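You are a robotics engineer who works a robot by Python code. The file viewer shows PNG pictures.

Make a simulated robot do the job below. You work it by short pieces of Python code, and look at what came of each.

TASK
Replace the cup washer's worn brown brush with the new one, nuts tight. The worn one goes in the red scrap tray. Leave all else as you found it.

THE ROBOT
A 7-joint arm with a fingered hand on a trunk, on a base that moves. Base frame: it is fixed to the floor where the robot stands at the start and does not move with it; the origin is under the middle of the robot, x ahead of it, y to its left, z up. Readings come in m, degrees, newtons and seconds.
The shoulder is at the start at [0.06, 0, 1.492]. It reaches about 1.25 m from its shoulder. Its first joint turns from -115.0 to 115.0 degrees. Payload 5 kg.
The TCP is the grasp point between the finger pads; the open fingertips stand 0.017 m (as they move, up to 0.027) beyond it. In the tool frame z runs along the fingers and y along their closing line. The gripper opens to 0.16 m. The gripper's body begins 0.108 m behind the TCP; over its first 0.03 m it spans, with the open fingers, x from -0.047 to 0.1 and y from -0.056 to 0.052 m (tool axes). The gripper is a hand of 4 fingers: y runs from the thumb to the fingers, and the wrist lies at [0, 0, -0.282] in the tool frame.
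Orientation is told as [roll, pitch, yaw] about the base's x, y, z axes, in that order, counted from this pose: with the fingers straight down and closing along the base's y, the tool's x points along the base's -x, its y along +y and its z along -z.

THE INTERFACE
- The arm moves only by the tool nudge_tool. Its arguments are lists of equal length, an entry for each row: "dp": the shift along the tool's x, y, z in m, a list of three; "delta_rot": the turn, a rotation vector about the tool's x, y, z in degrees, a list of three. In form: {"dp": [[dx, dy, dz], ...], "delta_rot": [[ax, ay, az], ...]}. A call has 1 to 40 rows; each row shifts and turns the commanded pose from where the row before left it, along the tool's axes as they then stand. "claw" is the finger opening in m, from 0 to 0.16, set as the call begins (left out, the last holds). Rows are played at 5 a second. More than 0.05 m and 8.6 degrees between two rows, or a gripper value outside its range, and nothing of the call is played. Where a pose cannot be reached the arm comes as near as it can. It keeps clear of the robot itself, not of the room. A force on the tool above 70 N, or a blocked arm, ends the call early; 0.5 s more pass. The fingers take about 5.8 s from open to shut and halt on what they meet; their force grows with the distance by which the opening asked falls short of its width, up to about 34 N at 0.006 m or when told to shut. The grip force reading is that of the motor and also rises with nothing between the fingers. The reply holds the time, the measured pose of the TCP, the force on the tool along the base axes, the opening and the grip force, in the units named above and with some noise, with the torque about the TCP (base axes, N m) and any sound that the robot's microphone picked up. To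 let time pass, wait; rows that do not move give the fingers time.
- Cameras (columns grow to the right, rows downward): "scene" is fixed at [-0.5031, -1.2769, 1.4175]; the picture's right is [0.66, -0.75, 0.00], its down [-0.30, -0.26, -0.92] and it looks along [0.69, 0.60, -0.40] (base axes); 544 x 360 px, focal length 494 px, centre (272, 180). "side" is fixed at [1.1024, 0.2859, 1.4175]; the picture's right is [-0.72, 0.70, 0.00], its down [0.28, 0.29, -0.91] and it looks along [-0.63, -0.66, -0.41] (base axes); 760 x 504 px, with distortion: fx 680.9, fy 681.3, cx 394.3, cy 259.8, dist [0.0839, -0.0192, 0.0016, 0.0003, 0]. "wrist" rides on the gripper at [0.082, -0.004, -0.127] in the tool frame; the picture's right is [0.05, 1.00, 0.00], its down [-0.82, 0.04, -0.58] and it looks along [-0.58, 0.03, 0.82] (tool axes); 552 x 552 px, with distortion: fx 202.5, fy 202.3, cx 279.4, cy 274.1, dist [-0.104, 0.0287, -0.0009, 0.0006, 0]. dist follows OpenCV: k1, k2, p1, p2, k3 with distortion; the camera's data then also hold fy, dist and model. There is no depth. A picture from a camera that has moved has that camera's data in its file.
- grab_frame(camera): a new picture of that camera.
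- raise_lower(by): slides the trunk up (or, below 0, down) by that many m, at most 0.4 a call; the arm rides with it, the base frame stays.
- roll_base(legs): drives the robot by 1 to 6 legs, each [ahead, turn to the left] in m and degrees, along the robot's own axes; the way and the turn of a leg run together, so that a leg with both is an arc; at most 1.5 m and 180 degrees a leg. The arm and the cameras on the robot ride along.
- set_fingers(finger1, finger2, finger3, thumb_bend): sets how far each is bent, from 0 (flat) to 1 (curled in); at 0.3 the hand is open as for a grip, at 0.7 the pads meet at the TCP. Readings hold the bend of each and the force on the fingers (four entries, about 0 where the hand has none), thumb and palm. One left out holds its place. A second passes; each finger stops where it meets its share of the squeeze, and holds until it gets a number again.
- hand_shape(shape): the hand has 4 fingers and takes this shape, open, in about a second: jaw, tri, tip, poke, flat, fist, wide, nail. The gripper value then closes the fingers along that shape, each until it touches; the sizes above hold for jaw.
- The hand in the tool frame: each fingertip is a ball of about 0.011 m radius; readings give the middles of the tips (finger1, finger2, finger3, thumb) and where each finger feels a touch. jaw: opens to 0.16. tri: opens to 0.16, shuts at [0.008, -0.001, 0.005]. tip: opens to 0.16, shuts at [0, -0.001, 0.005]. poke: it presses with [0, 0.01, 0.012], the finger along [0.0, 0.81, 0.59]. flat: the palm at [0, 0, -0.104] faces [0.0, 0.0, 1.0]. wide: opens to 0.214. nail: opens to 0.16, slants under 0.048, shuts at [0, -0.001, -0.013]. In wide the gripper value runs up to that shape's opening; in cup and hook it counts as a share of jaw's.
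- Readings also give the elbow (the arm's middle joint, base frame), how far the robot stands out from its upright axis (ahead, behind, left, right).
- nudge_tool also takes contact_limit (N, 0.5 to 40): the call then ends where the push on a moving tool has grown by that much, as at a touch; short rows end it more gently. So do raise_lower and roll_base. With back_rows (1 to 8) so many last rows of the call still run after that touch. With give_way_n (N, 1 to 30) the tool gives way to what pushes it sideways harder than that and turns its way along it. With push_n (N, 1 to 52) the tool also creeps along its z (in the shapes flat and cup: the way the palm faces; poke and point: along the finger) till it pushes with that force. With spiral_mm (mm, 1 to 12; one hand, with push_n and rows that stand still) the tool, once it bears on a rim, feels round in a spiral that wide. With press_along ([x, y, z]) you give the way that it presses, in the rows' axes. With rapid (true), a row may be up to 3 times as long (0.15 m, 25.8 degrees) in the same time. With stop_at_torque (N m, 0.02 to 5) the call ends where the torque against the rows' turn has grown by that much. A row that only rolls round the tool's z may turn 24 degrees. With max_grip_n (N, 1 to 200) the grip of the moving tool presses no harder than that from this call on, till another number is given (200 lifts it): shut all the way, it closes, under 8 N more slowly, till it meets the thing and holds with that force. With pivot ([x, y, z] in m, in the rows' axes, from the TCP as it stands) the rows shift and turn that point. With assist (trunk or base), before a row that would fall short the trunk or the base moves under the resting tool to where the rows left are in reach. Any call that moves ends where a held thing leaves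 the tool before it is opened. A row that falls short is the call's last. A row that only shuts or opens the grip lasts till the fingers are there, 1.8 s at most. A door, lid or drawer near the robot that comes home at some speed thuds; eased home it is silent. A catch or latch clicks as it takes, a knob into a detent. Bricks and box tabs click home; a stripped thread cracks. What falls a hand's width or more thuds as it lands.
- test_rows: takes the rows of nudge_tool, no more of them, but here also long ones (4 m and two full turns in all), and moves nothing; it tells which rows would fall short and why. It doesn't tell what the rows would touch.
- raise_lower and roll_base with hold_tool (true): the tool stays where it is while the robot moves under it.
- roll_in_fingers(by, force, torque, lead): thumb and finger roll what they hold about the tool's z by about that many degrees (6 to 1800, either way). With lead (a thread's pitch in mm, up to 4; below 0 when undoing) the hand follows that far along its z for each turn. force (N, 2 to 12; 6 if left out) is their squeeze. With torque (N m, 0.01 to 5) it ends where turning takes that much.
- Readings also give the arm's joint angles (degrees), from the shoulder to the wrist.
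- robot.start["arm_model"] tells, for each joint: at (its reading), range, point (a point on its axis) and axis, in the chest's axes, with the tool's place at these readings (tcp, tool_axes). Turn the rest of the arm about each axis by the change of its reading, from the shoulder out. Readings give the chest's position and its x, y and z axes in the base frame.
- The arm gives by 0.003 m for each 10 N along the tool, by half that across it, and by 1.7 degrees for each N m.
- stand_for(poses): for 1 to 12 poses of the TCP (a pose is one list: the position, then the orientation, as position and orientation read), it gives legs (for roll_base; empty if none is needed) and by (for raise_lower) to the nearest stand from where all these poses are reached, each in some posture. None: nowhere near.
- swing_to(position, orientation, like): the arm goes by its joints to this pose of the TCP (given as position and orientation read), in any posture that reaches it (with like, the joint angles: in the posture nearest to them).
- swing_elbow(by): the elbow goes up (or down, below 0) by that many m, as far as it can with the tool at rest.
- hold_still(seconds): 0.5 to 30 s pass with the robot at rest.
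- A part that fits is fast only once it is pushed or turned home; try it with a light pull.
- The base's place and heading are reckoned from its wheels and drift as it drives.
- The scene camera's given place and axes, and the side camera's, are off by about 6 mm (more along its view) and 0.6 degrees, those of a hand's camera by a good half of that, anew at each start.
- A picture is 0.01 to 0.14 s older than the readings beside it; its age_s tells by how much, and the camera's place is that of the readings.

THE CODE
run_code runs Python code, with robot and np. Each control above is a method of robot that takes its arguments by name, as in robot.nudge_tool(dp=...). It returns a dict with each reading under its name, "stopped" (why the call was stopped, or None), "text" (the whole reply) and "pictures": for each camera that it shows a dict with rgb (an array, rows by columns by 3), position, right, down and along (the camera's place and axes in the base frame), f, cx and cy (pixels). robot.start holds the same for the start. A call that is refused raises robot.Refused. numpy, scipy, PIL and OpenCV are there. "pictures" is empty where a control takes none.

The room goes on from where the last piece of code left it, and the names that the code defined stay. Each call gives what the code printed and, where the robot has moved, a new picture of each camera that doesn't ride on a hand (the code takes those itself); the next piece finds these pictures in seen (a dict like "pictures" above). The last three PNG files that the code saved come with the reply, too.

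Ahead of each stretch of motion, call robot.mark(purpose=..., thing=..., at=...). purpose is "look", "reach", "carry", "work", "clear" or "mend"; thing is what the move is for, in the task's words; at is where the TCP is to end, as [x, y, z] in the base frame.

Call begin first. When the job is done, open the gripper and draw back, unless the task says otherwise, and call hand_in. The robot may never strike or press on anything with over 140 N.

Request:
begin()

```text
The code runs in /workdir/runs/start0.
time: 0.0
position: [-0.0386, -0.5441, 1.0491]
orientation: [0.0, 0.1, 0.0]
force: [0.0, 0.3, 0.1]
torque: [0.03, -0.04, 0.02]
width: 0.1599
gripper_force: 0.0
shape: jaw
bend: [0.3, 0.3, 0.3, 0.3]
finger forces: [0.0, 0.0, 0.0, 0.0, 0.1, 0.1]
fingertips: [[0.0302, 0.0895, 0.0068], [0.0002, 0.0898, 0.0073], [-0.0294, 0.0911, 0.0066], [-0.0005, -0.0918, 0.0042]]
joint angles: [79.4, 54.6, -24.6, 117.2, 62.3, 22.5, 115.4]
elbow: [0.1196, -0.4271, 1.7512]
trunk travel left (down, up): [-0.847, 0.143]
robot x, y, heading: [0.0015, 0.0008, 0.1]
stands out: [0.31, 0.31, 0.35, 0.652]
chest position: [0.0006, -0.0005, 1.4913]
chest axes: [[1.0, 0.0, 0.0], [0.0, 1.0, 0.0002], [0.0, -0.0002, 1.0]]
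at 0 s; pictures: scene, side
```

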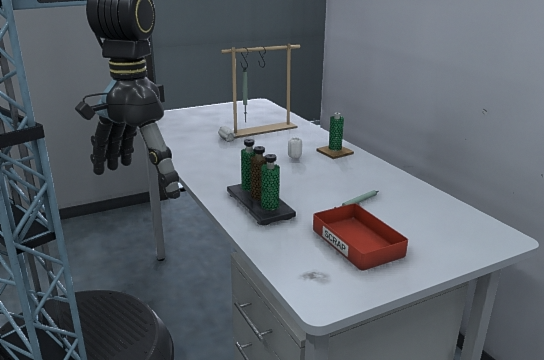

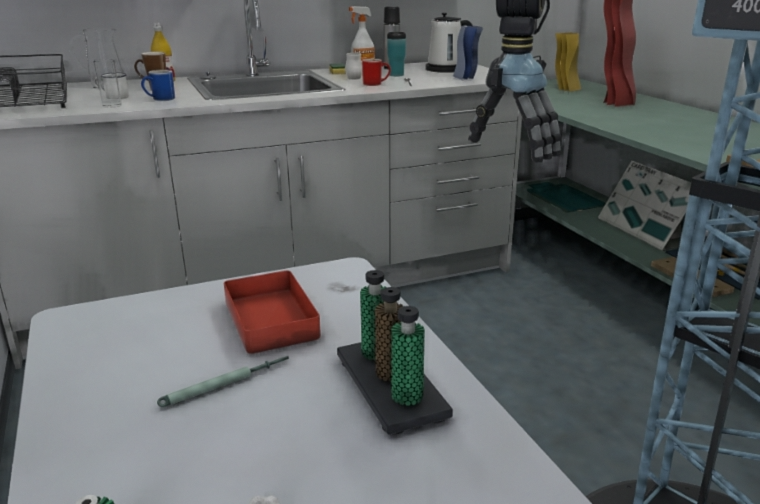

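```python
import cv2, json
from PIL import Image
print(robot.start.keys())
print(robot.start['arm_model'])
P={}
for c in ['scene','side','wrist']:
    r=robot.grab_frame(camera=c)
    P[c]=r['pictures'][c]
    print({k:v for k,v in P[c].items() if k!='rgb'})
def crop(p,box,s,name):
    im=Image.fromarray(p['rgb']).crop(box)
    im=im.resize((im.width*s,im.height*s),Image.BICUBIC); im.save(name)
crop(P['scene'],(200,90,420,280),5,'a.png')
crop(P['side'],(320,250,470,450),6,'b.png')
Image.fromarray(P['wrist']['rgb']).save('c.png')
```

```text
dict_keys(['stopped', 'text', 'time', 'position', 'orientation', 'force', 'torque', 'width', 'gripper_force', 'shape', 'bend', 'finger forces', 'fingertips', 'joint angles', 'elbow', 'trunk travel left (down, up)', 'robot x, y, heading', 'stands out', 'chest position', 'chest axes', 'pictures', 'arm_model'])
{'at': [79.43, 54.56, -24.56, 117.15, 62.29, 22.5, 115.38], 'range': [[-112.0, 112.0], [-18.0, 155.0], [-147.0, 147.0], [2.0, 147.0], [-164.0, 164.0], [-115.0, 115.0], [-172.0, 172.0]], 'point': [[0.06, 0.0003, -0.0999], [0.06, 0.0003, 0.0001], [0.0824, -0.1196, 0.0869], [0.1212, -0.4251, 0.2576], [0.0698, -0.4918, 0.129], [-0.0385, -0.5431, -0.1605], [-0.0385, -0.5431, -0.2305]], 'axis': [[0.0, -0.0002, -1.0], [0.983, 0.1835, 0.0], [0.1495, -0.8008, 0.58], [0.9383, -0.0701, -0.3386], [-0.3457, -0.1639, -0.9239], [0.4281, -0.9037, 0.0001], [0.0002, 0.0, -1.0]], 'slides': [False, False, False, False, False, False, False], 'tcp': [-0.0385, -0.5431, -0.4422], 'tool_axes': [[-1.0, 0.0006, -0.0002], [0.0006, 1.0, 0.0], [0.0002, 0.0, -1.0]]}
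{'position': array([-0.5031, -1.2769,  1.4175]), 'right': array([ 0.6588, -0.7523,  0.    ]), 'down': array([-0.3016, -0.2641, -0.9161]), 'along': array([ 0.6892,  0.6035, -0.4009]), 'f': 494.5, 'cx': 272.0, 'cy': 180.0, 'age_s': 0.037}
{'position': array([1.1024, 0.2859, 1.4175]), 'right': array([-0.7185,  0.6955,  0.    ]), 'down': array([ 0.2842,  0.2936, -0.9127]), 'along': array([-0.6348, -0.6558, -0.4087]), 'f': 680.9, 'cx': 394.3, 'cy': 259.8, 'fy': 681.3, 'dist': array([ 0.0839, -0.0192,  0.0016,  0.0003,  0.    ]), 'model': 'radial', 'age_s': 0.014}
{'position': array([-0.1185, -0.5477,  1.1764]), 'right': array([-0.0518,  0.9987,  0.0028]), 'down': array([0.8153, 0.0407, 0.5776]), 'along': array([ 0.5767,  0.0322, -0.8164]), 'f': 202.5, 'cx': 279.4, 'cy': 274.1, 'fy': 202.3, 'dist': array([-0.104 ,  0.0287, -0.0009,  0.0006,  0.    ]), 'model': 'radial', 'age_s': 0.046}
at 0 s; pictures: a.png, b.png, c.png
```

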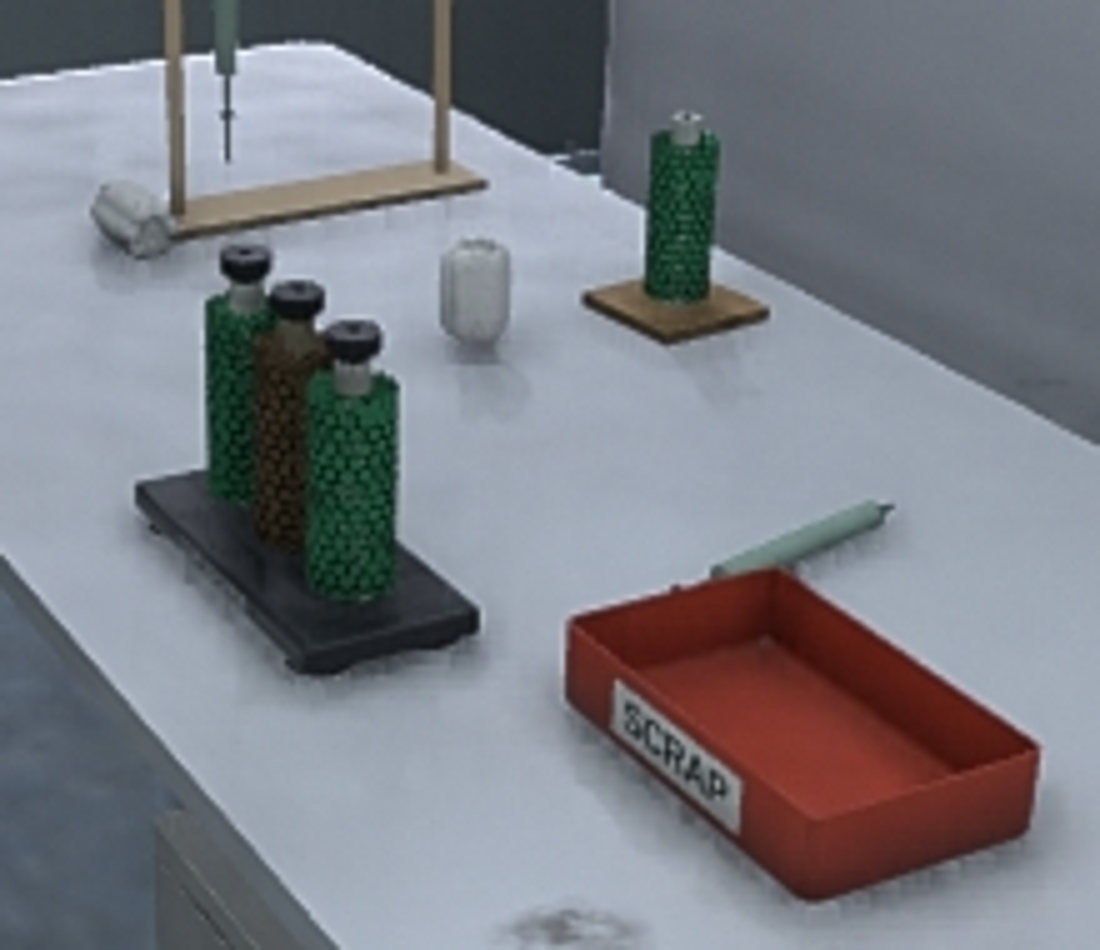

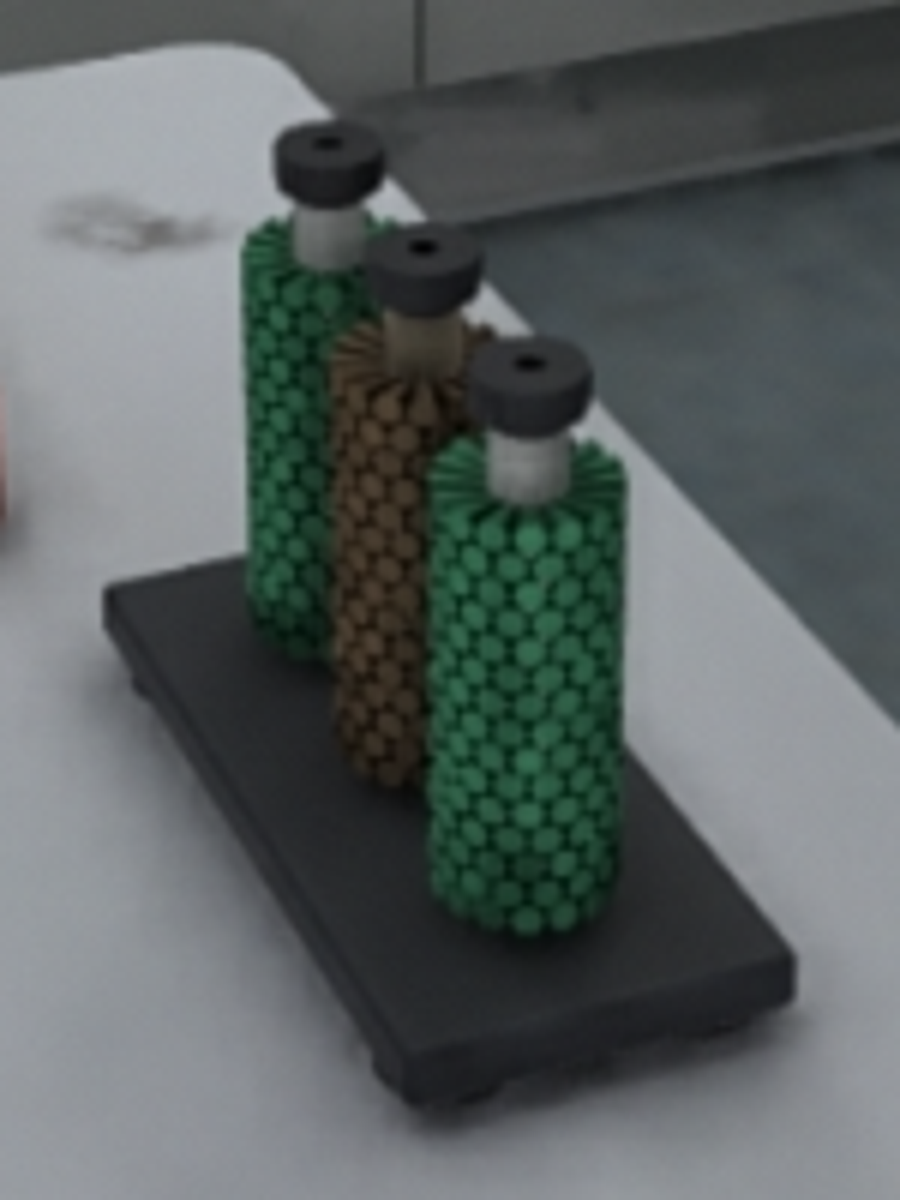

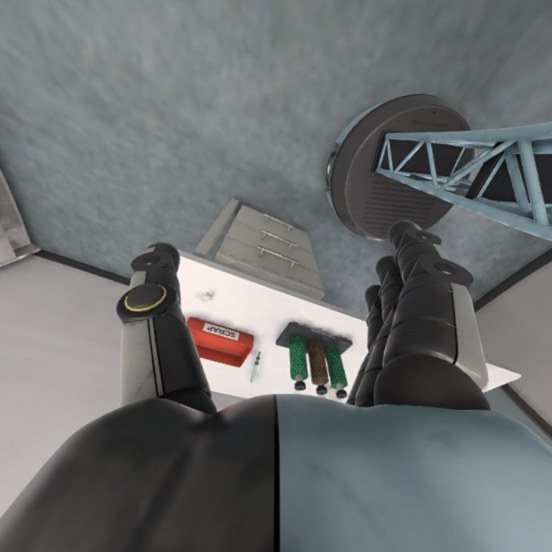

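```python
def avg(c,n=8):
    fs=[robot.grab_frame(camera=c)['pictures'][c] for _ in range(n)]
    p=dict(fs[-1]); p['rgb']=np.mean([f['rgb'].astype(float) for f in fs],0).round().astype(np.uint8)
    for k in ['position','right','down','along']: p[k]=np.mean([f[k] for f in fs],0)
    return p
def K(p): return np.array([[p['f'],0,p['cx']],[0,p.get('fy',p['f']),p['cy']],[0,0,1.]])
def Rm(p): return np.array([p['right'],p['down'],p['along']])
def ray(p,uv):
    d=np.array(p.get('dist',np.zeros(5)),float)
    x=cv2.undistortPointsIter(np.array([[uv]],float),K(p),d,None,None,(cv2.TERM_CRITERIA_COUNT|cv2.TERM_CRITERIA_EPS,100,1e-9))[0,0]
    v=Rm(p).T@np.array([x[0],x[1],1]); return np.array(p['position']),v/np.linalg.norm(v)
def proj(p,X):
    X=np.atleast_2d(X).astype(float); Y=(X-p['position'])@Rm(p).T
    d=np.array(p.get('dist',np.zeros(5)),float)
    return cv2.projectPoints(Y,np.zeros(3),np.zeros(3),K(p),d)[0][:,0]
def tri(obs):
    A=np.zeros((3,3));b=np.zeros(3);rs=[ray(p,uv) for p,uv in obs]
    for o,v in rs:
        M=np.eye(3)-np.outer(v,v);A+=M;b+=M@o
    X=np.linalg.solve(A,b)
    return X,[float(np.linalg.norm(np.cross(X-o,v))) for o,v in rs]
def onz(p,uv,z):
    o,v=ray(p,uv);return o+v*(z-o[2])/v[2]
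def gcrop(p,box,s,name,step=10,gamma=1.0,pts=None):
    a=p['rgb']
    if gamma!=1: a=(255*(a/255.)**gamma).astype(np.uint8)
    im=np.array(Image.fromarray(a).crop(box).resize(((box[2]-box[0])*s,(box[3]-box[1])*s),Image.BICUBIC))
    for u in range(-(-box[0]//step)*step,box[2],step):
        x=int((u-box[0]+.5)*s); cv2.line(im,(x,0),(x,8),(255,255,0),1); cv2.putText(im,str(u),(x-12,20),0,.4,(255,255,0),1)
    for v in range(-(-box[1]//step)*step,box[3],step):
        y=int((v-box[1]+.5)*s); cv2.line(im,(0,y),(8,y),(255,255,0),1); cv2.putText(im,str(v),(10,y+4),0,.4,(255,255,0),1)
    if pts is not None:
        for u,v in pts: cv2.circle(im,(int((u-box[0]+.5)*s),int((v-box[1]+.5)*s)),1,(255,0,255),-1)
    Image.fromarray(im).save(name)
P0={c:avg(c) for c in ['scene','side','wrist']}
gcrop(P0['scene'],(220,130,305,230),11,'a.png',gamma=.7)
gcrop(P0['scene'],(305,100,365,165),14,'b.png',gamma=.8)
gcrop(P0['side'],(50,470,150,504),10,'c.png')
```

```text
at 0 s; pictures: a.png, b.png, c.png
```

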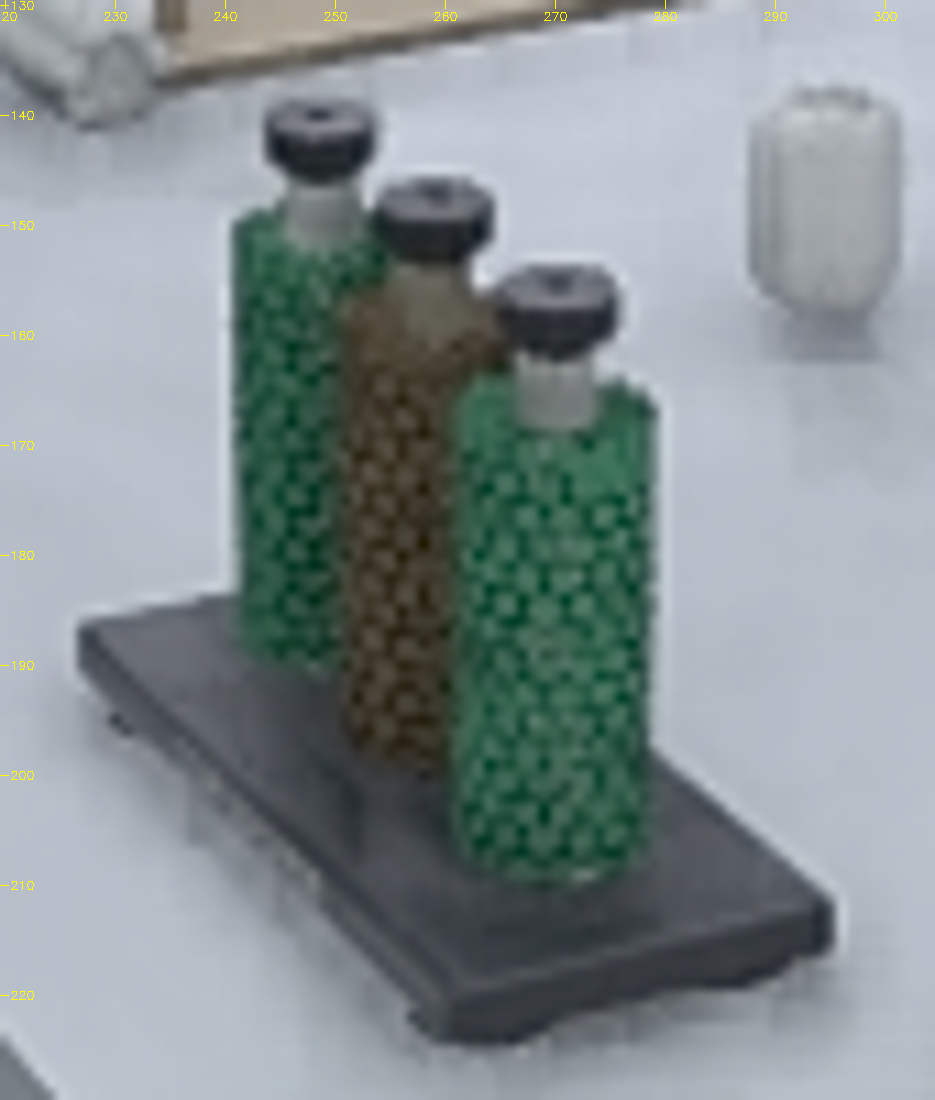

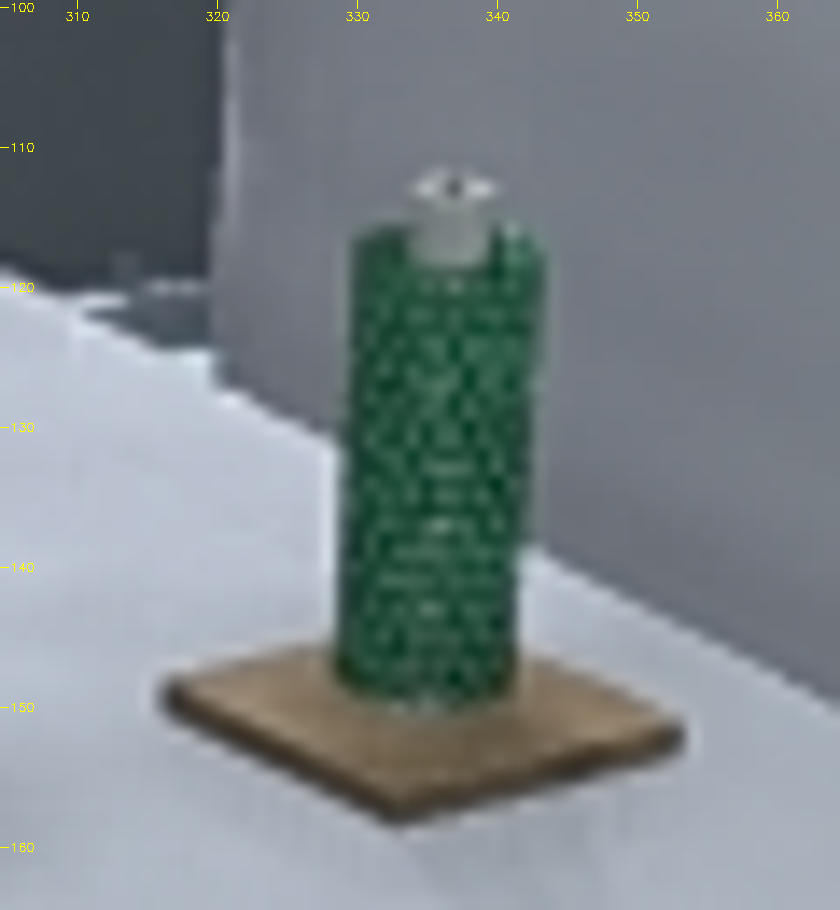

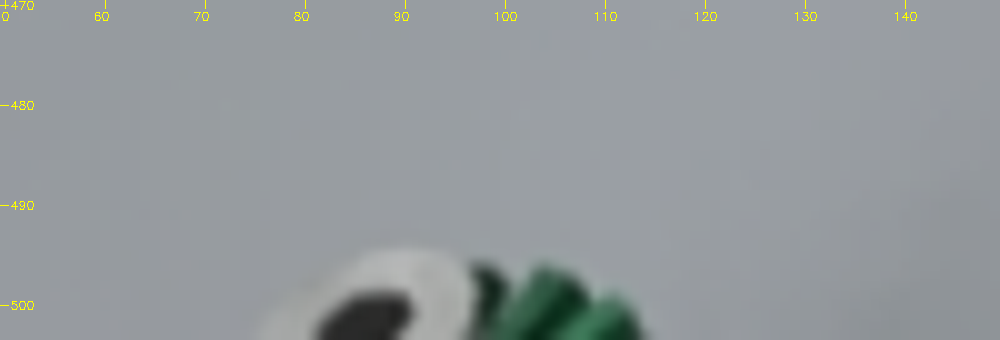

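```python
sc,sd,wr=P0['scene'],P0['side'],P0['wrist']
def sdp(x,y): return (320+x/6-.5,250+y/6-.5)
pairs={'nutA':((270.3,155.4),sdp(327,143)),'nutB':((259.0,147.4),sdp(423,247)),'nutC':((248.6,140.0),sdp(530,362)),
'new':((336.8,112.9),(86,502)),
'b1':((295,211.5),sdp(105,590)),'b2':((226.8,186.5),sdp(793,957)),
'tray1':((200+567/5-.5,90+620/5-.5),(320,316)),'tray2':((200+780/5-.5,90+568/5-.5),(245,333)),'tray3':((200+1040/5-.5,90+748/5-.5),(223,280)),'tray4':((200+812/5-.5,90+820/5-.5),(290,270)),
'stain':((314,276),(341,287))}
for k,(a,b) in pairs.items():
    X,e=tri([(sc,a),(sd,b)]);print(k,X.round(4),np.round(e,4),proj(wr,X).round(1))
gcrop(sd,(350,260,435,350),12,'a.png',gamma=.6)
gcrop(wr,(265,310,365,410),10,'b.png')
gcrop(sd,(325,330,465,445),8,'c.png',gamma=.6)
```

```text
nutA [ 0.43   -0.4549  0.9456] [0.0009 0.0009] [[303.8 395.7]]
nutB [ 0.4552 -0.3907  0.9462] [0.001 0.001] [[326.2 399.9]]
nutC [ 0.4802 -0.3269  0.947 ] [0.0012 0.0012] [[346.7 403.7]]
new [ 0.9539 -0.3084  0.9213] [0.0036 0.0036] [[320.8 440.5]]
b1 [ 0.4585 -0.5215  0.7881] [0.0015 0.0015] [[277.9 349.8]]
b2 [ 0.4471 -0.2634  0.7905] [0.0023 0.0023] [[356.1 349.5]]
tray1 [ 0.4383 -0.5955  0.8148] [0.0001 0.0001] [[254.3 352.6]]
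tray2 [ 0.5675 -0.6437  0.8124] [0.0013 0.0013] [[241.7 372.4]]
tray3 [ 0.4846 -0.8458  0.8151] [0.0026 0.0026] [[178.4 356.9]]
tray4 [ 0.3575 -0.7965  0.8135] [0.001 0.001] [[184.  332.6]]
stain [ 0.2721 -0.7303  0.7673] [0.004 0.004] [[206.1 300.9]]
at 0 s; pictures: a.png, b.png, c.png
```

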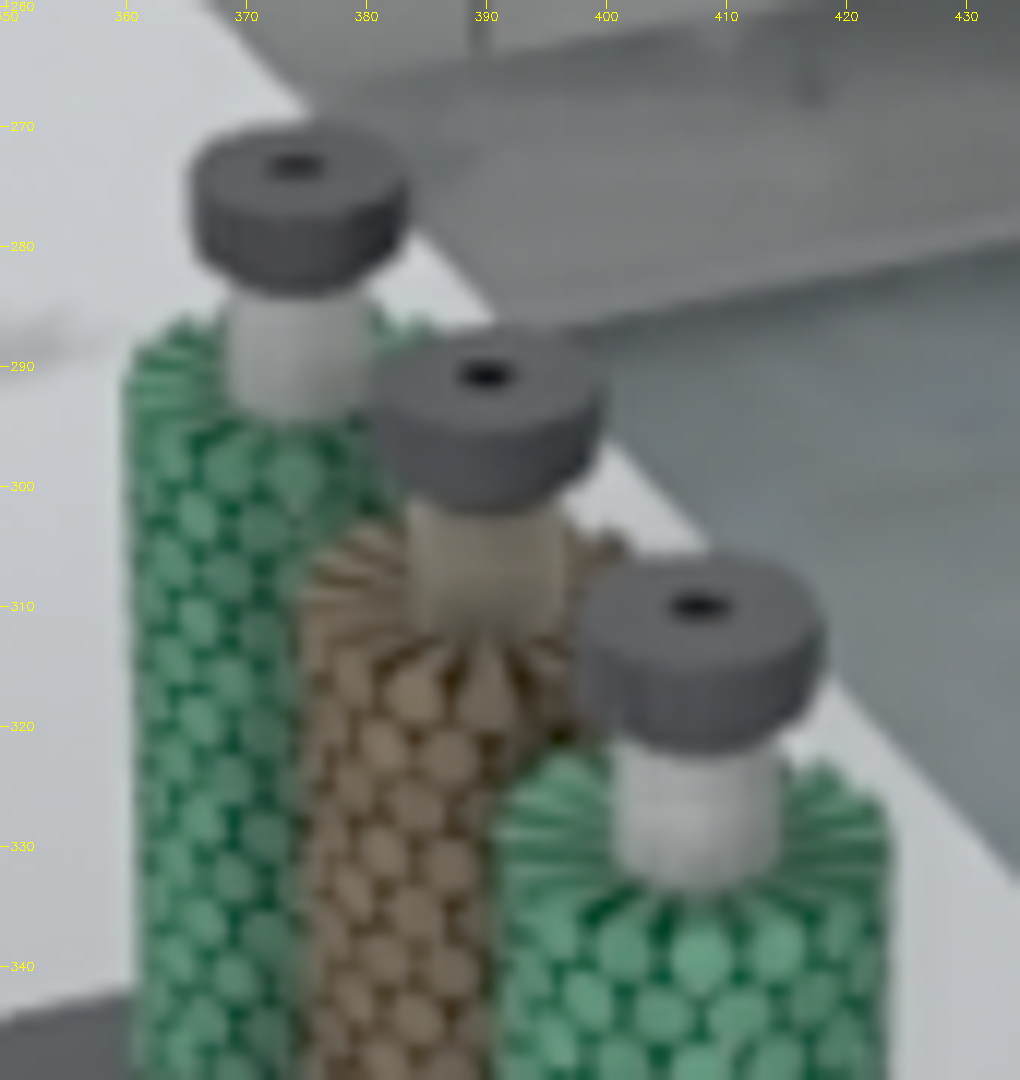

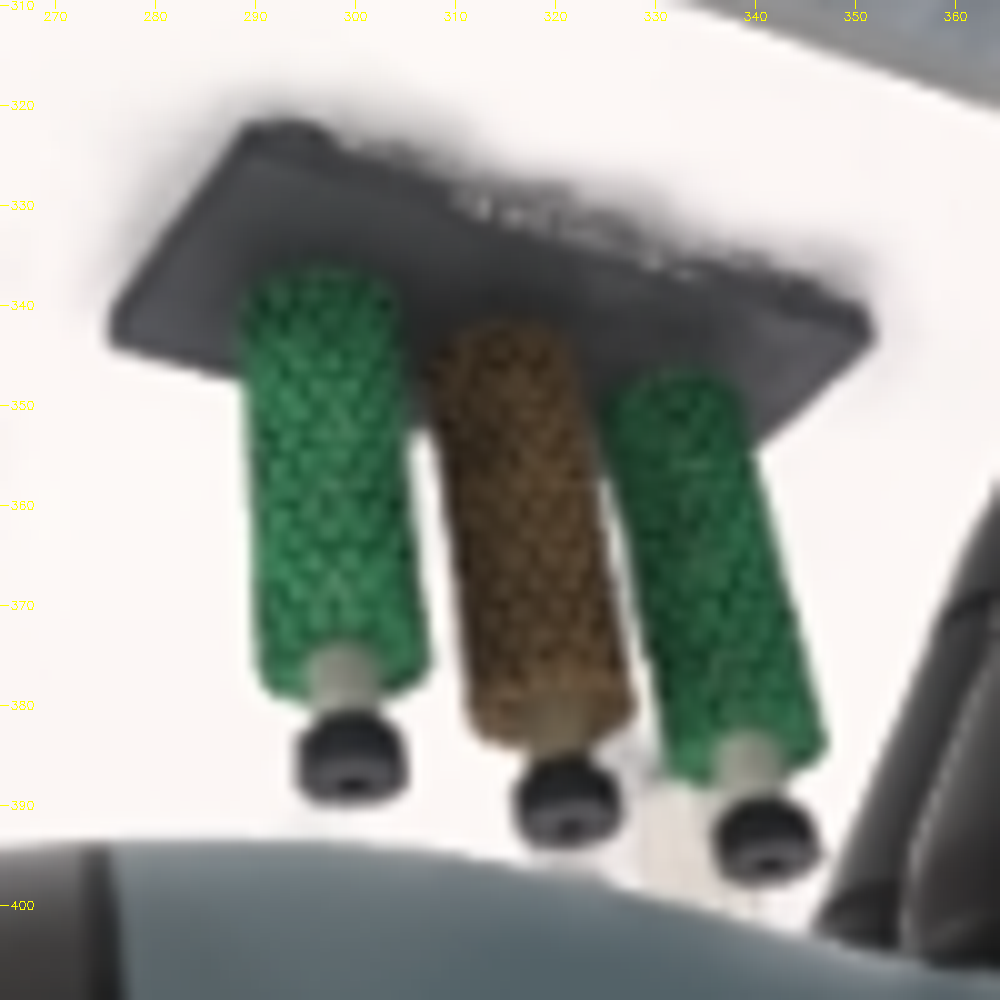

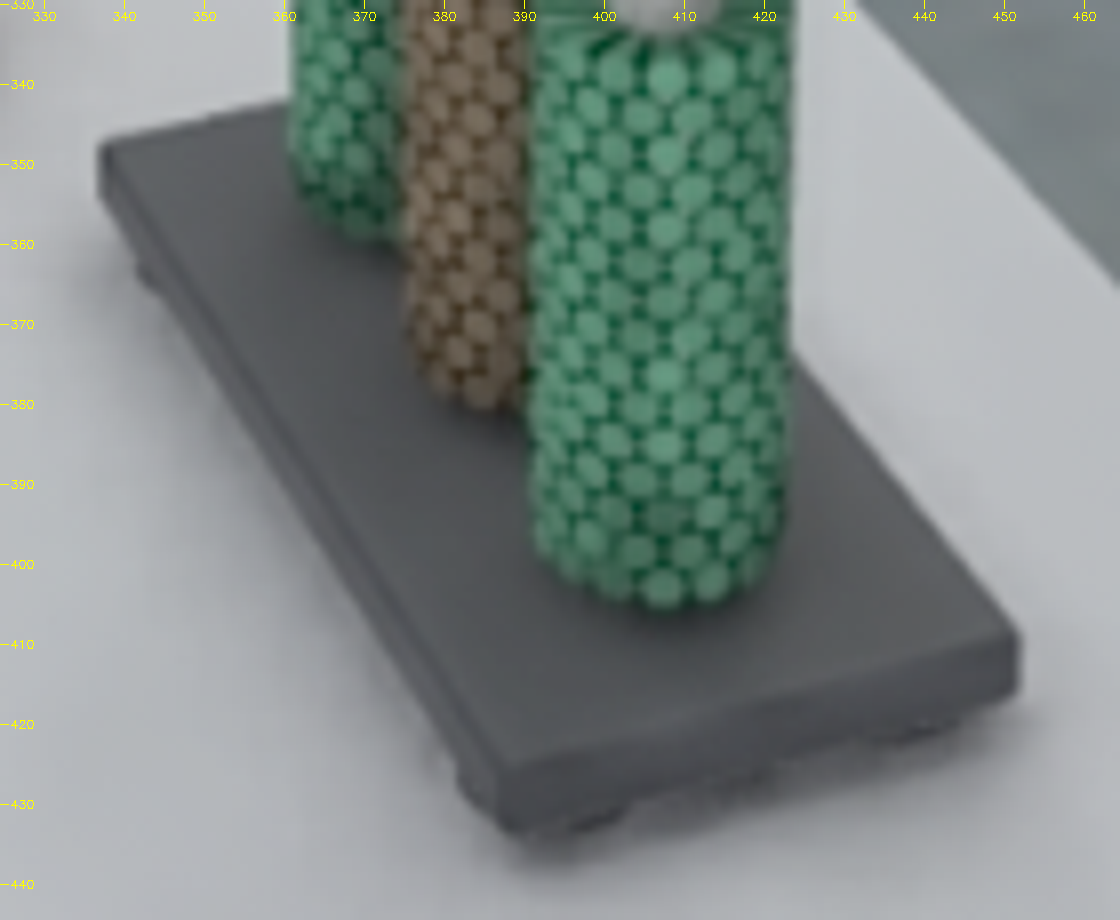

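```python
from scipy.spatial.transform import Rotation as Rot, Slerp
R0=np.diag([-1.,1,-1])
def RR(o): return Rot.from_euler('xyz',o,degrees=True).as_matrix()@R0
def OO(R): return Rot.from_matrix(R@R0).as_euler('xyz',degrees=True)
def tips(r): return np.array(r['position'])+np.array(r['fingertips'])@RR(r['orientation']).T
def show(r):
    print({k:r[k] for k in ['stopped','time','position','orientation','force','torque','width','gripper_force','finger forces','joint angles'] if k in r})
r=robot.grab_frame(camera='side'); print(r['text']); print(r.keys())
T=tips(robot.start)
gcrop(sc,(80,120,200,215),9,'a.png',gamma=.5,pts=proj(sc,T))
gcrop(sd,(455,90,575,175),9,'b.png',gamma=.6,pts=proj(sd,T))
gcrop(wr,(110,200,480,340),4,'c.png',step=20,gamma=.6,pts=proj(wr,T))
def rows_from(p0,Rc,poses):
    dp=[];dr=[]
    for p,R in poses:
        dp.append((Rc.T@(p-p0)).tolist()); dr.append(Rot.from_matrix(Rc.T@R).as_rotvec(degrees=True).tolist()); p0,Rc=p,R
    return dp,dr
dp,dr=rows_from(np.array(robot.start['position']),RR([0,0,0]),[(np.array([.45,-.395,1.03]),RR([0,0,68.6])),(np.array([.45,-.395,.93]),RR([0,0,68.6])),(np.array([.45,-.395,1.12]),RR([0,0,68.6])),(np.array([.95,-.31,1.0]),RR([0,0,68.6])),(np.array([.95,-.31,.89]),RR([0,0,68.6]))])
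print(robot.test_rows(dp=dp,delta_rot=dr)['text'])
```

```text
taken
dict_keys(['stopped', 'text', 'taken', 'pictures'])
would fall short: row 4, 5 (row 4: joint 7 at its end (1 is at the shoulder); short by 0.007 m and 0.0 degrees; the last pose is in reach with the trunk moved by -0.15 m; with assist the robot looks for a place from which the rows are in reach)
fingertips at the last pose, as now bent (base frame): [[0.856, -0.305, 0.883], [0.867, -0.277, 0.883], [0.877, -0.249, 0.883], [1.036, -0.343, 0.886]]
at 0 s; pictures: scene, side, a.png, b.png, c.png
```

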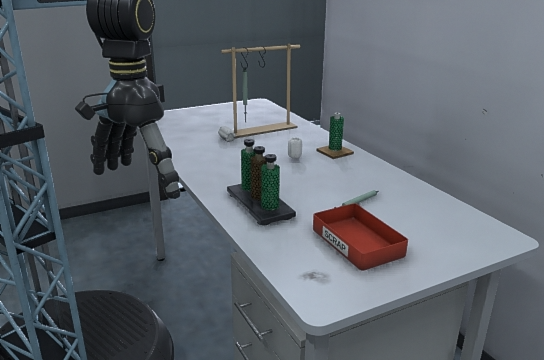

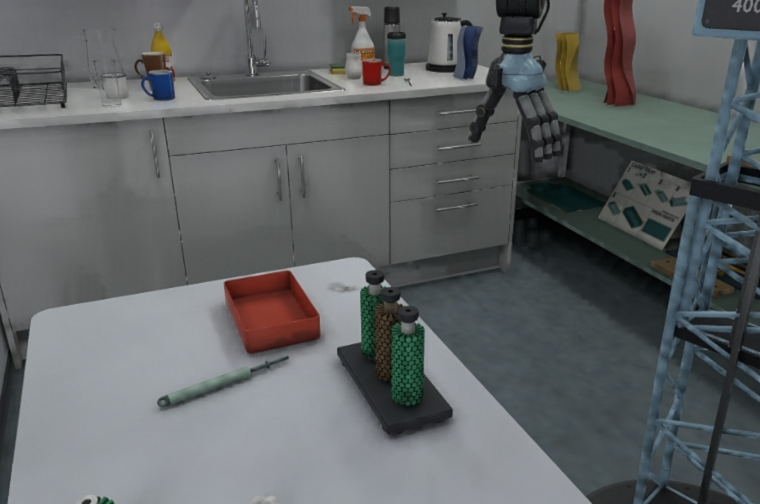

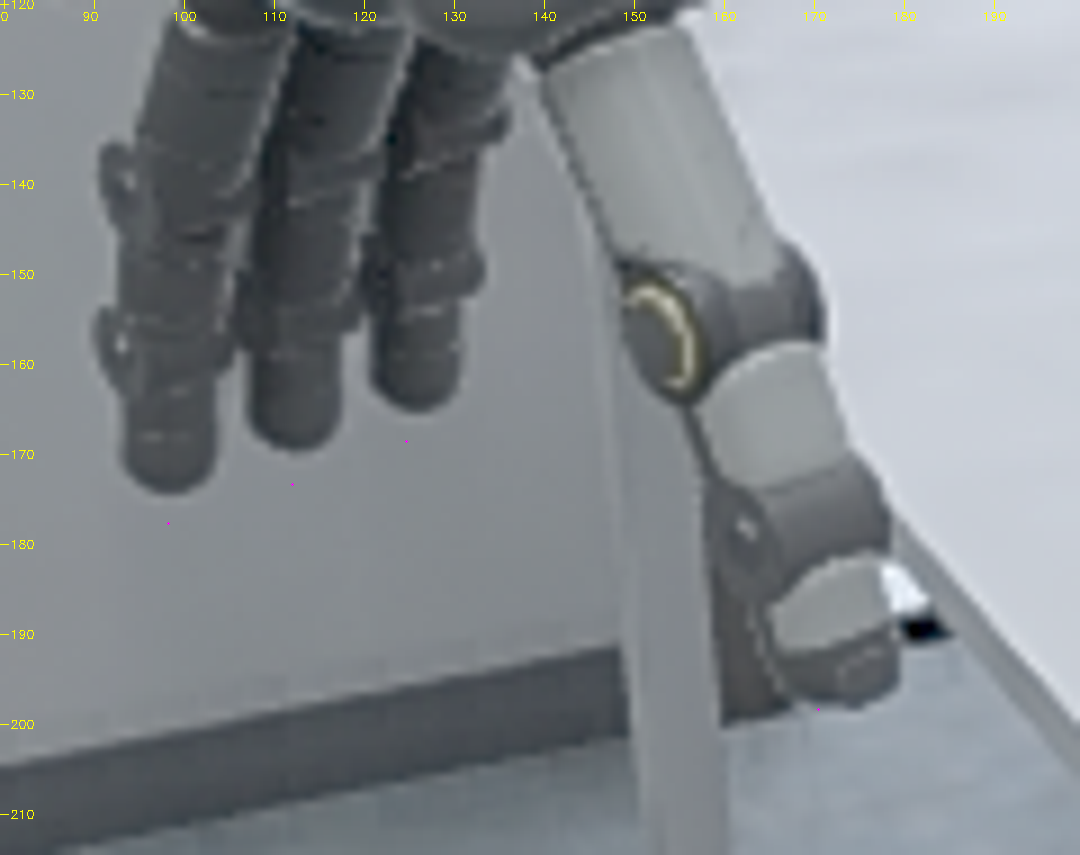

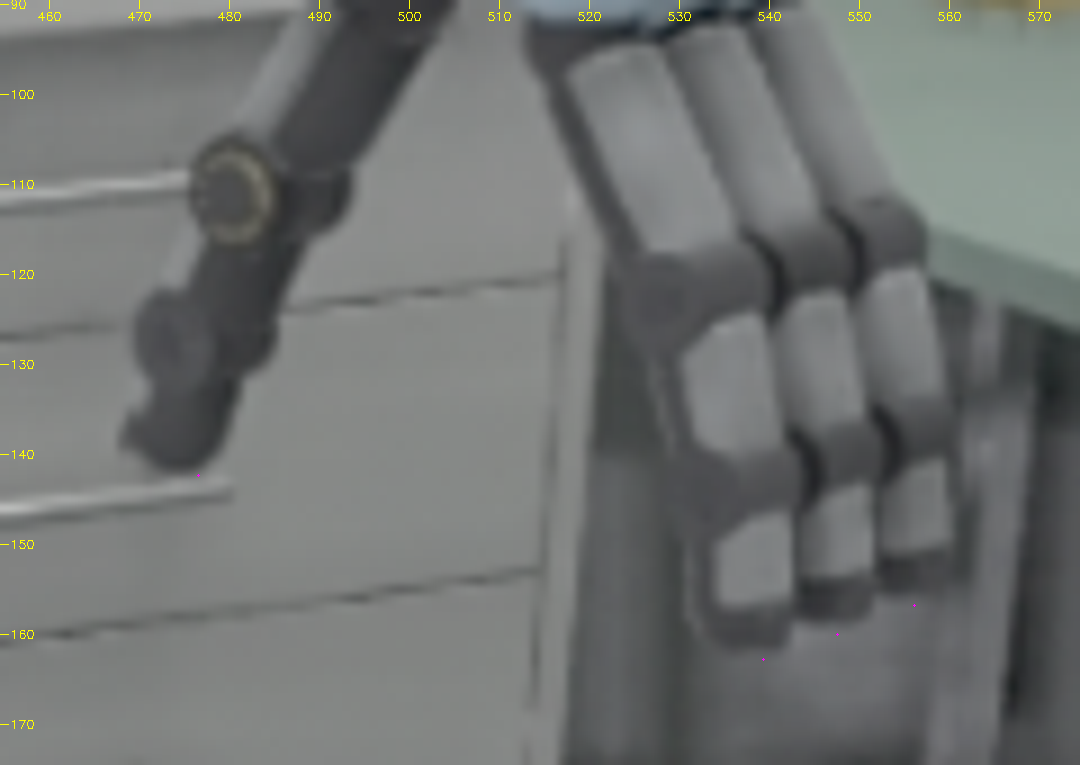

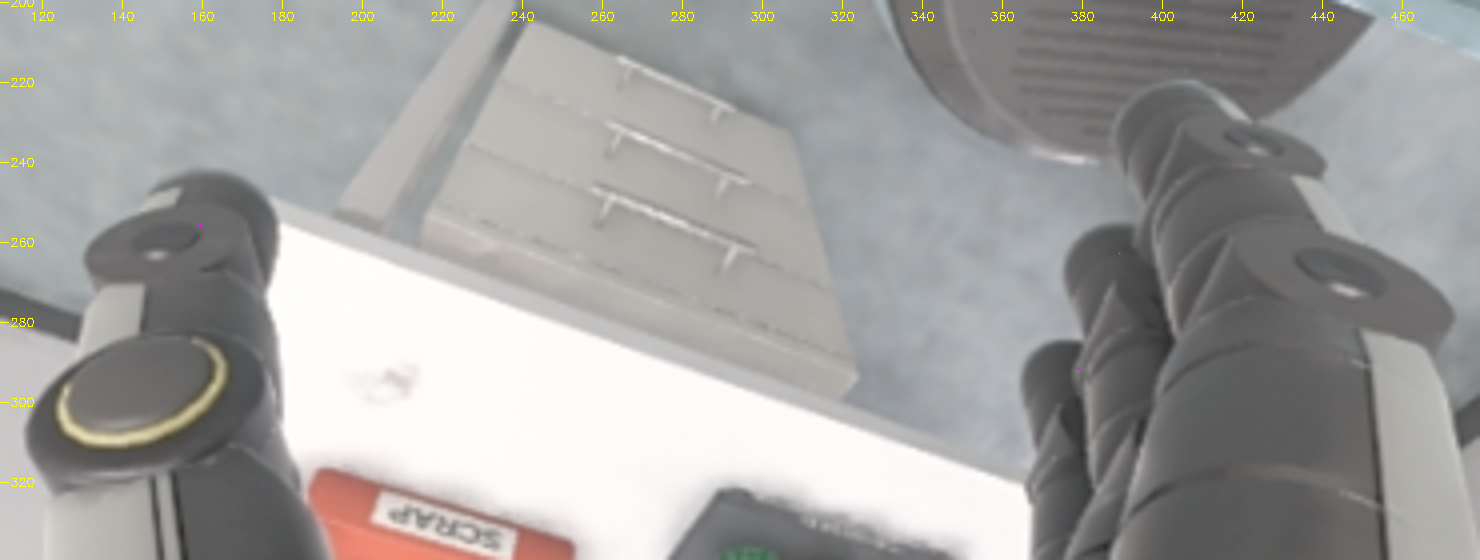

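```python
from scipy.optimize import least_squares
def adj(p,x):
    q=dict(p); R=Rm(p); U,_,Vt=np.linalg.svd(R); R=U@Vt
    R2=Rot.from_rotvec(np.radians(x[3:6])).as_matrix()@R
    q['position']=np.array(p['position'])+R.T@x[:3]; q['right'],q['down'],q['along']=R2; return q
def cp(box0,s,x,y): return (box0[0]+x/s-.5,box0[1]+y/s-.5)
OBS=[] # (cam,pic,name or xyz,uv,sigma)
for k,(a,b) in pairs.items():
    s=.3 if 'nut' in k else (1.0 if k!='stain' else 2)
    if 'nut' in k: b={'nutA':cp((350,260),12,297,166),'nutB':cp((350,260),12,487,376),'nutC':cp((350,260),12,700,606)}[k]
    OBS+= [('scene',sc,k,a,s),('side',sd,k,b,s)]
for k,xy in {'nutA':(354,785),'nutB':(570,826),'nutC':(769,863),'b1':(110,344),'b2':(873,340)}.items(): OBS.append(('wrist',wr,k,cp((265,310),10,*xy),.4 if 'nut' in k else 1))
OBS.append(('wrist',wr,'stain',cp((110,200),4,390,382),1.5))
T=np.array([-0.0385,-0.5436,1.0491])+np.array([[0.03, 0.091, 0.006], [0, 0.091, 0.006], [-0.03, 0.091, 0.006], [0, -0.093, 0.004]])@RR([0,0,0]).T
for t,xy in zip(T,[(170,447),(295,404),(416,367),(836,655)]): OBS.append(('scene',sc,t,cp((80,120),9,*xy),.7))
for t,xy in zip(T,[(910,553),(832,582),(745,607),(180,428)]): OBS.append(('side',sd,t,cp((455,90),9,*xy),.8))
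for t,xy in zip(T,[(1180,136),(1119,273),(1066,382),(218,226)]): OBS.append(('wrist',wr,t,cp((110,200),4,*xy),1.5))
def BA(verbose=True):
    global CAL,PTS
    names=sorted({o[2] for o in OBS if isinstance(o[2],str)})
    X0=[tri([(o[1],o[3]) for o in OBS if isinstance(o[2],str) and o[2]==n])[0] for n in names]
    ci={'scene':0,'side':6,'wrist':12}
    sig=np.array([.005,.005,.008,.6,.6,.6]*2+[.003,.003,.004,.35,.35,.35])
    def f(x):
        res=list(x[:18]/sig)
        for c,p,n,uv,s in OBS:
            X=x[18+3*names.index(n):][:3] if isinstance(n,str) else n
            res+=list((proj(adj(p,x[ci[c]:ci[c]+6]),X)[0]-uv)/s)
        return np.array(res)
    S=least_squares(f,np.r_[np.zeros(18),np.ravel(X0)],x_scale=np.r_[sig,np.full(3*len(names),.005)],loss='soft_l1',f_scale=2)
    C=np.sqrt(np.diag(np.linalg.inv(S.jac.T@S.jac)))
    CAL={c:S.x[i:i+6] for c,i in ci.items()}; PTS={n:S.x[18+3*i:][:3] for i,n in enumerate(names)}
    if verbose:
        for c in CAL: print(c,CAL[c].round(4))
        for i,n in enumerate(names): print(n,PTS[n].round(4),C[18+3*i:][:3].round(4))
        e=S.fun[18:].reshape(-1,2); print('rms',np.sqrt((e**2).mean()),[(OBS[i][0],OBS[i][2],e[i].round(1)) for i in range(len(e)) if np.abs(e[i]).max()>2])
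np.set_printoptions(suppress=True,linewidth=160)
BA()
```

```text
scene [-0.0057 -0.0017 -0.0005  0.8716 -0.2306  0.3454]
side [ 0.0012  0.0004  0.0037  0.3935 -0.1215 -0.0576]
wrist [-0.0011 -0.0012 -0.005  -0.018  -0.1207  0.5284]
b1 [ 0.4502 -0.5281  0.7722] [0.0034 0.003  0.0028]
b2 [ 0.4365 -0.271   0.7721] [0.0035 0.003  0.0027]
new [ 0.9462 -0.3187  0.9021] [0.0047 0.0047 0.0044]
nutA [ 0.4192 -0.4622  0.9309] [0.0026 0.0021 0.0018]
nutB [ 0.4437 -0.399   0.9305] [0.0027 0.0022 0.0018]
nutC [ 0.4678 -0.3362  0.9305] [0.0029 0.0023 0.0019]
stain [ 0.2661 -0.7331  0.7522] [0.0042 0.0036 0.004 ]
tray1 [ 0.4302 -0.601   0.7998] [0.0037 0.0036 0.003 ]
tray2 [ 0.5596 -0.6497  0.7972] [0.004  0.0039 0.0034]
tray3 [ 0.479  -0.8504  0.8019] [0.004  0.0039 0.0036]
tray4 [ 0.3516 -0.8003  0.7999] [0.0037 0.0035 0.0031]
rms 0.35121816159303043 []
at 0 s; pictures: none, as the robot has not moved
```

```python
CMD={'p':np.array([-0.0385,-0.5436,1.0491]),'R':RR([0,0,0])}
LAST=robot.start
def ease(n): 
    t=np.arange(1,n+1)/n; return (1-np.cos(np.pi*t))/2
def play(poses,**kw):
    global LAST
    dp,dr=rows_from(CMD['p'],CMD['R'],poses)
    r=robot.nudge_tool(dp=dp,delta_rot=dr,**kw); LAST=r
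    if r['stopped'] or 'push_n' in kw or 'give_way_n' in kw: sync(r)
    else: CMD['p'],CMD['R']=np.array(poses[-1][0]),poses[-1][1]
    show(r); return r
def sync(r):
    global LAST
    LAST=r; CMD['p']=np.array(r['position']); CMD['R']=RR(r['orientation'])
def path(pts,R=None,n=None,v=.16,blend=.03,p0=None,Rs=None,rspan=(0,1)):
    p0=CMD['p'] if p0 is None else p0; Rs=CMD['R'] if Rs is None else Rs; R=Rs if R is None else R
    W=[np.array(p0,float)]+[np.array(p,float) for p in pts]
    D=[W[0]]
    for i in range(1,len(W)-1):
        a,b,c=W[i-1],W[i],W[i+1]; la,lc=np.linalg.norm(a-b),np.linalg.norm(c-b)
        A=b+(a-b)/la*min(blend,la/2); Cc=b+(c-b)/lc*min(blend,lc/2)
        for t in np.linspace(0,1,12): D.append((1-t)**2*A+2*t*(1-t)*b+t*t*Cc)
    D.append(W[-1]); D=np.array(D); s=np.r_[0,np.cumsum(np.linalg.norm(np.diff(D,axis=0),axis=1))]
    ang=np.degrees(Rot.from_matrix(Rs.T@R).magnitude())
    if n is None: n=int(max(3,np.ceil(s[-1]*1.571/min(.048,v*.2*1.571)),np.ceil(ang*1.571/8/(rspan[1]-rspan[0]))))
    sl=Slerp([0,1],Rot.from_matrix([Rs,R]))
    return [(np.array([np.interp(e*s[-1],s,D[:,k]) for k in range(3)]),sl(np.clip((e-rspan[0])/(rspan[1]-rspan[0]),0,1)).as_matrix()) for e in ease(n)]
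def still(n): return [(CMD['p'].copy(),CMD['R'].copy())]*n
def test(poses):
    dp,dr=rows_from(CMD['p'],CMD['R'],poses); print(robot.test_rows(dp=dp,delta_rot=dr)['text'])
YAW=69.
RN=RR([0,0,YAW])
tg=[0.4437,-0.399,0.995]
robot.mark(purpose='reach',thing='nut of the worn brown brush',at=[0.4437,-0.399,0.93])
r=robot.hand_shape(shape='tip'); print(r['fingertips'])
r=play(path([tg],RN,n=19),claw=0.055); print(r['text'])
P1={c:avg(c) for c in ['scene','side','wrist']}; r1=r
gcrop(P1['wrist'],(0,0,552,552),2,'a.png',step=50,pts=proj(adj(P1['wrist'],CAL['wrist']),[PTS[k] for k in PTS]))
```

```text
[[0.0293, 0.1238, -0.0136], [0.0002, 0.0898, 0.0073], [-0.0299, 0.1242, -0.0149], [-0.0006, -0.0937, 0.0037]]
{'stopped': None, 'time': 5.2, 'position': [0.4449, -0.3986, 0.9957], 'orientation': [0.1, 0.1, 68.9], 'force': [-0.2, 0.1, 0.6], 'torque': [-0.01, 0.0, 0.0], 'width': 0.0565, 'gripper_force': 0.1, 'finger forces': [0.0, 0.0, 0.0, 0.0, 0.0, 0.0], 'joint angles': [34.4, 58.1, -13.3, 114.3, 53.9, 13.9, 106.4]}
time: 5.2
position: [0.4449, -0.3986, 0.9957]
orientation: [0.1, 0.1, 68.9]
force: [-0.2, 0.1, 0.6]
torque: [-0.01, 0.0, 0.0]
width: 0.0565
gripper_force: 0.1
shape: tip
bend: [0.02, 0.56, 0.02, 0.56]
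finger forces: [0.0, 0.0, 0.0, 0.0, 0.0, 0.0]
fingertips: [[0.031, 0.1242, -0.0153], [0.0001, 0.0373, 0.006], [-0.0299, 0.1237, -0.0152], [-0.0006, -0.0394, 0.004]]
joint angles: [34.4, 58.1, -13.3, 114.3, 53.9, 13.9, 106.4]
elbow: [0.4238, -0.2613, 1.7206]
joints allow a turn about the tool's z of: [80.0, -360.0]
trunk travel left (down, up): [-0.847, 0.143]
robot x, y, heading: [0.0015, 0.0008, 0.1]
stands out: [0.534, 0.31, 0.35, 0.504]
chest position: [-0.0001, 0.0002, 1.4908]
chest axes: [[1.0, 0.0, -0.0004], [0.0, 1.0, 0.0], [0.0004, 0.0, 1.0]]
at 5 s; pictures: scene, side, a.png
```

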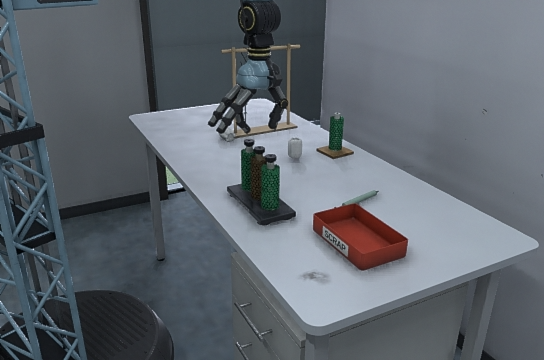

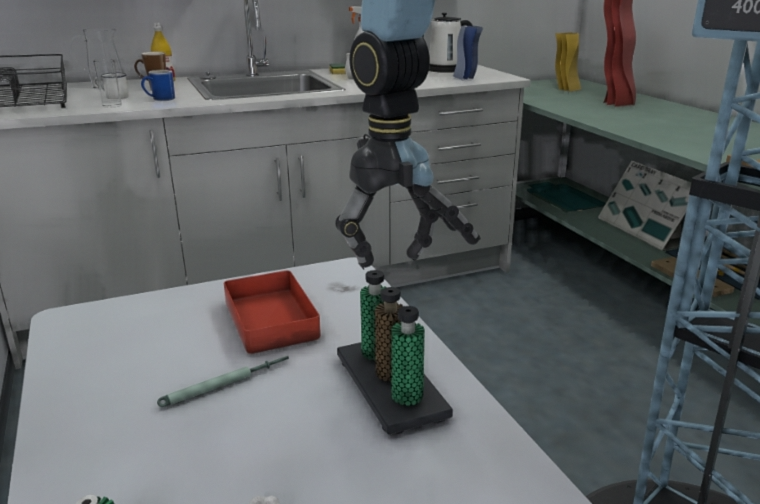

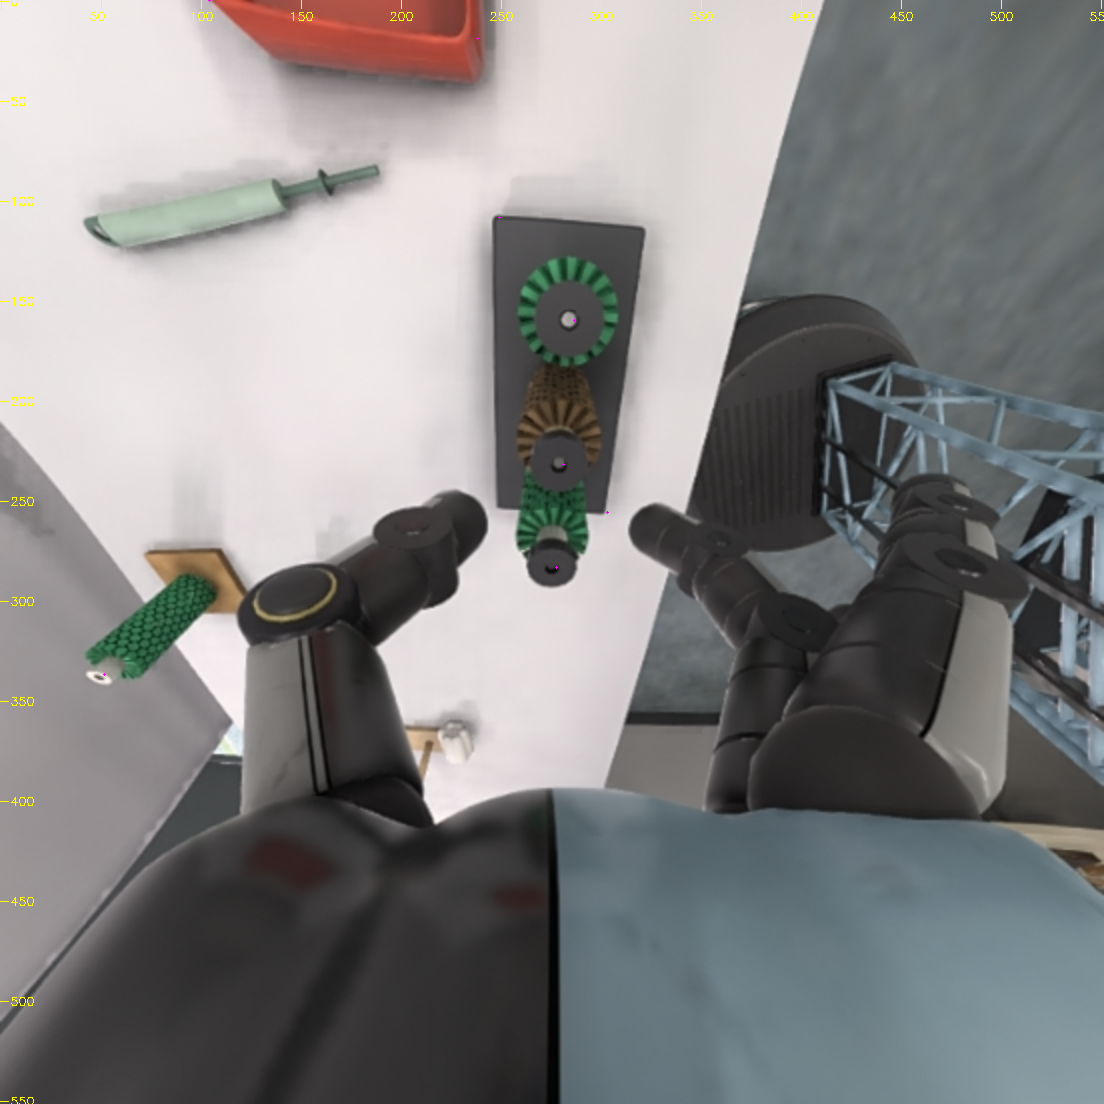

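```python
w1=P1['wrist']
gcrop(w1,(205,120,345,300),6,'a.png',gamma=.7)
gcrop(w1,(30,260,140,350),10,'b.png',gamma=.8)
T1=tips(r1)
gcrop(P1['side'],(330,200,490,340),7,'c.png',gamma=.6,pts=proj(adj(sd,CAL['side']),T1))
```

```text
at 5 s; pictures: a.png, b.png, c.png
```

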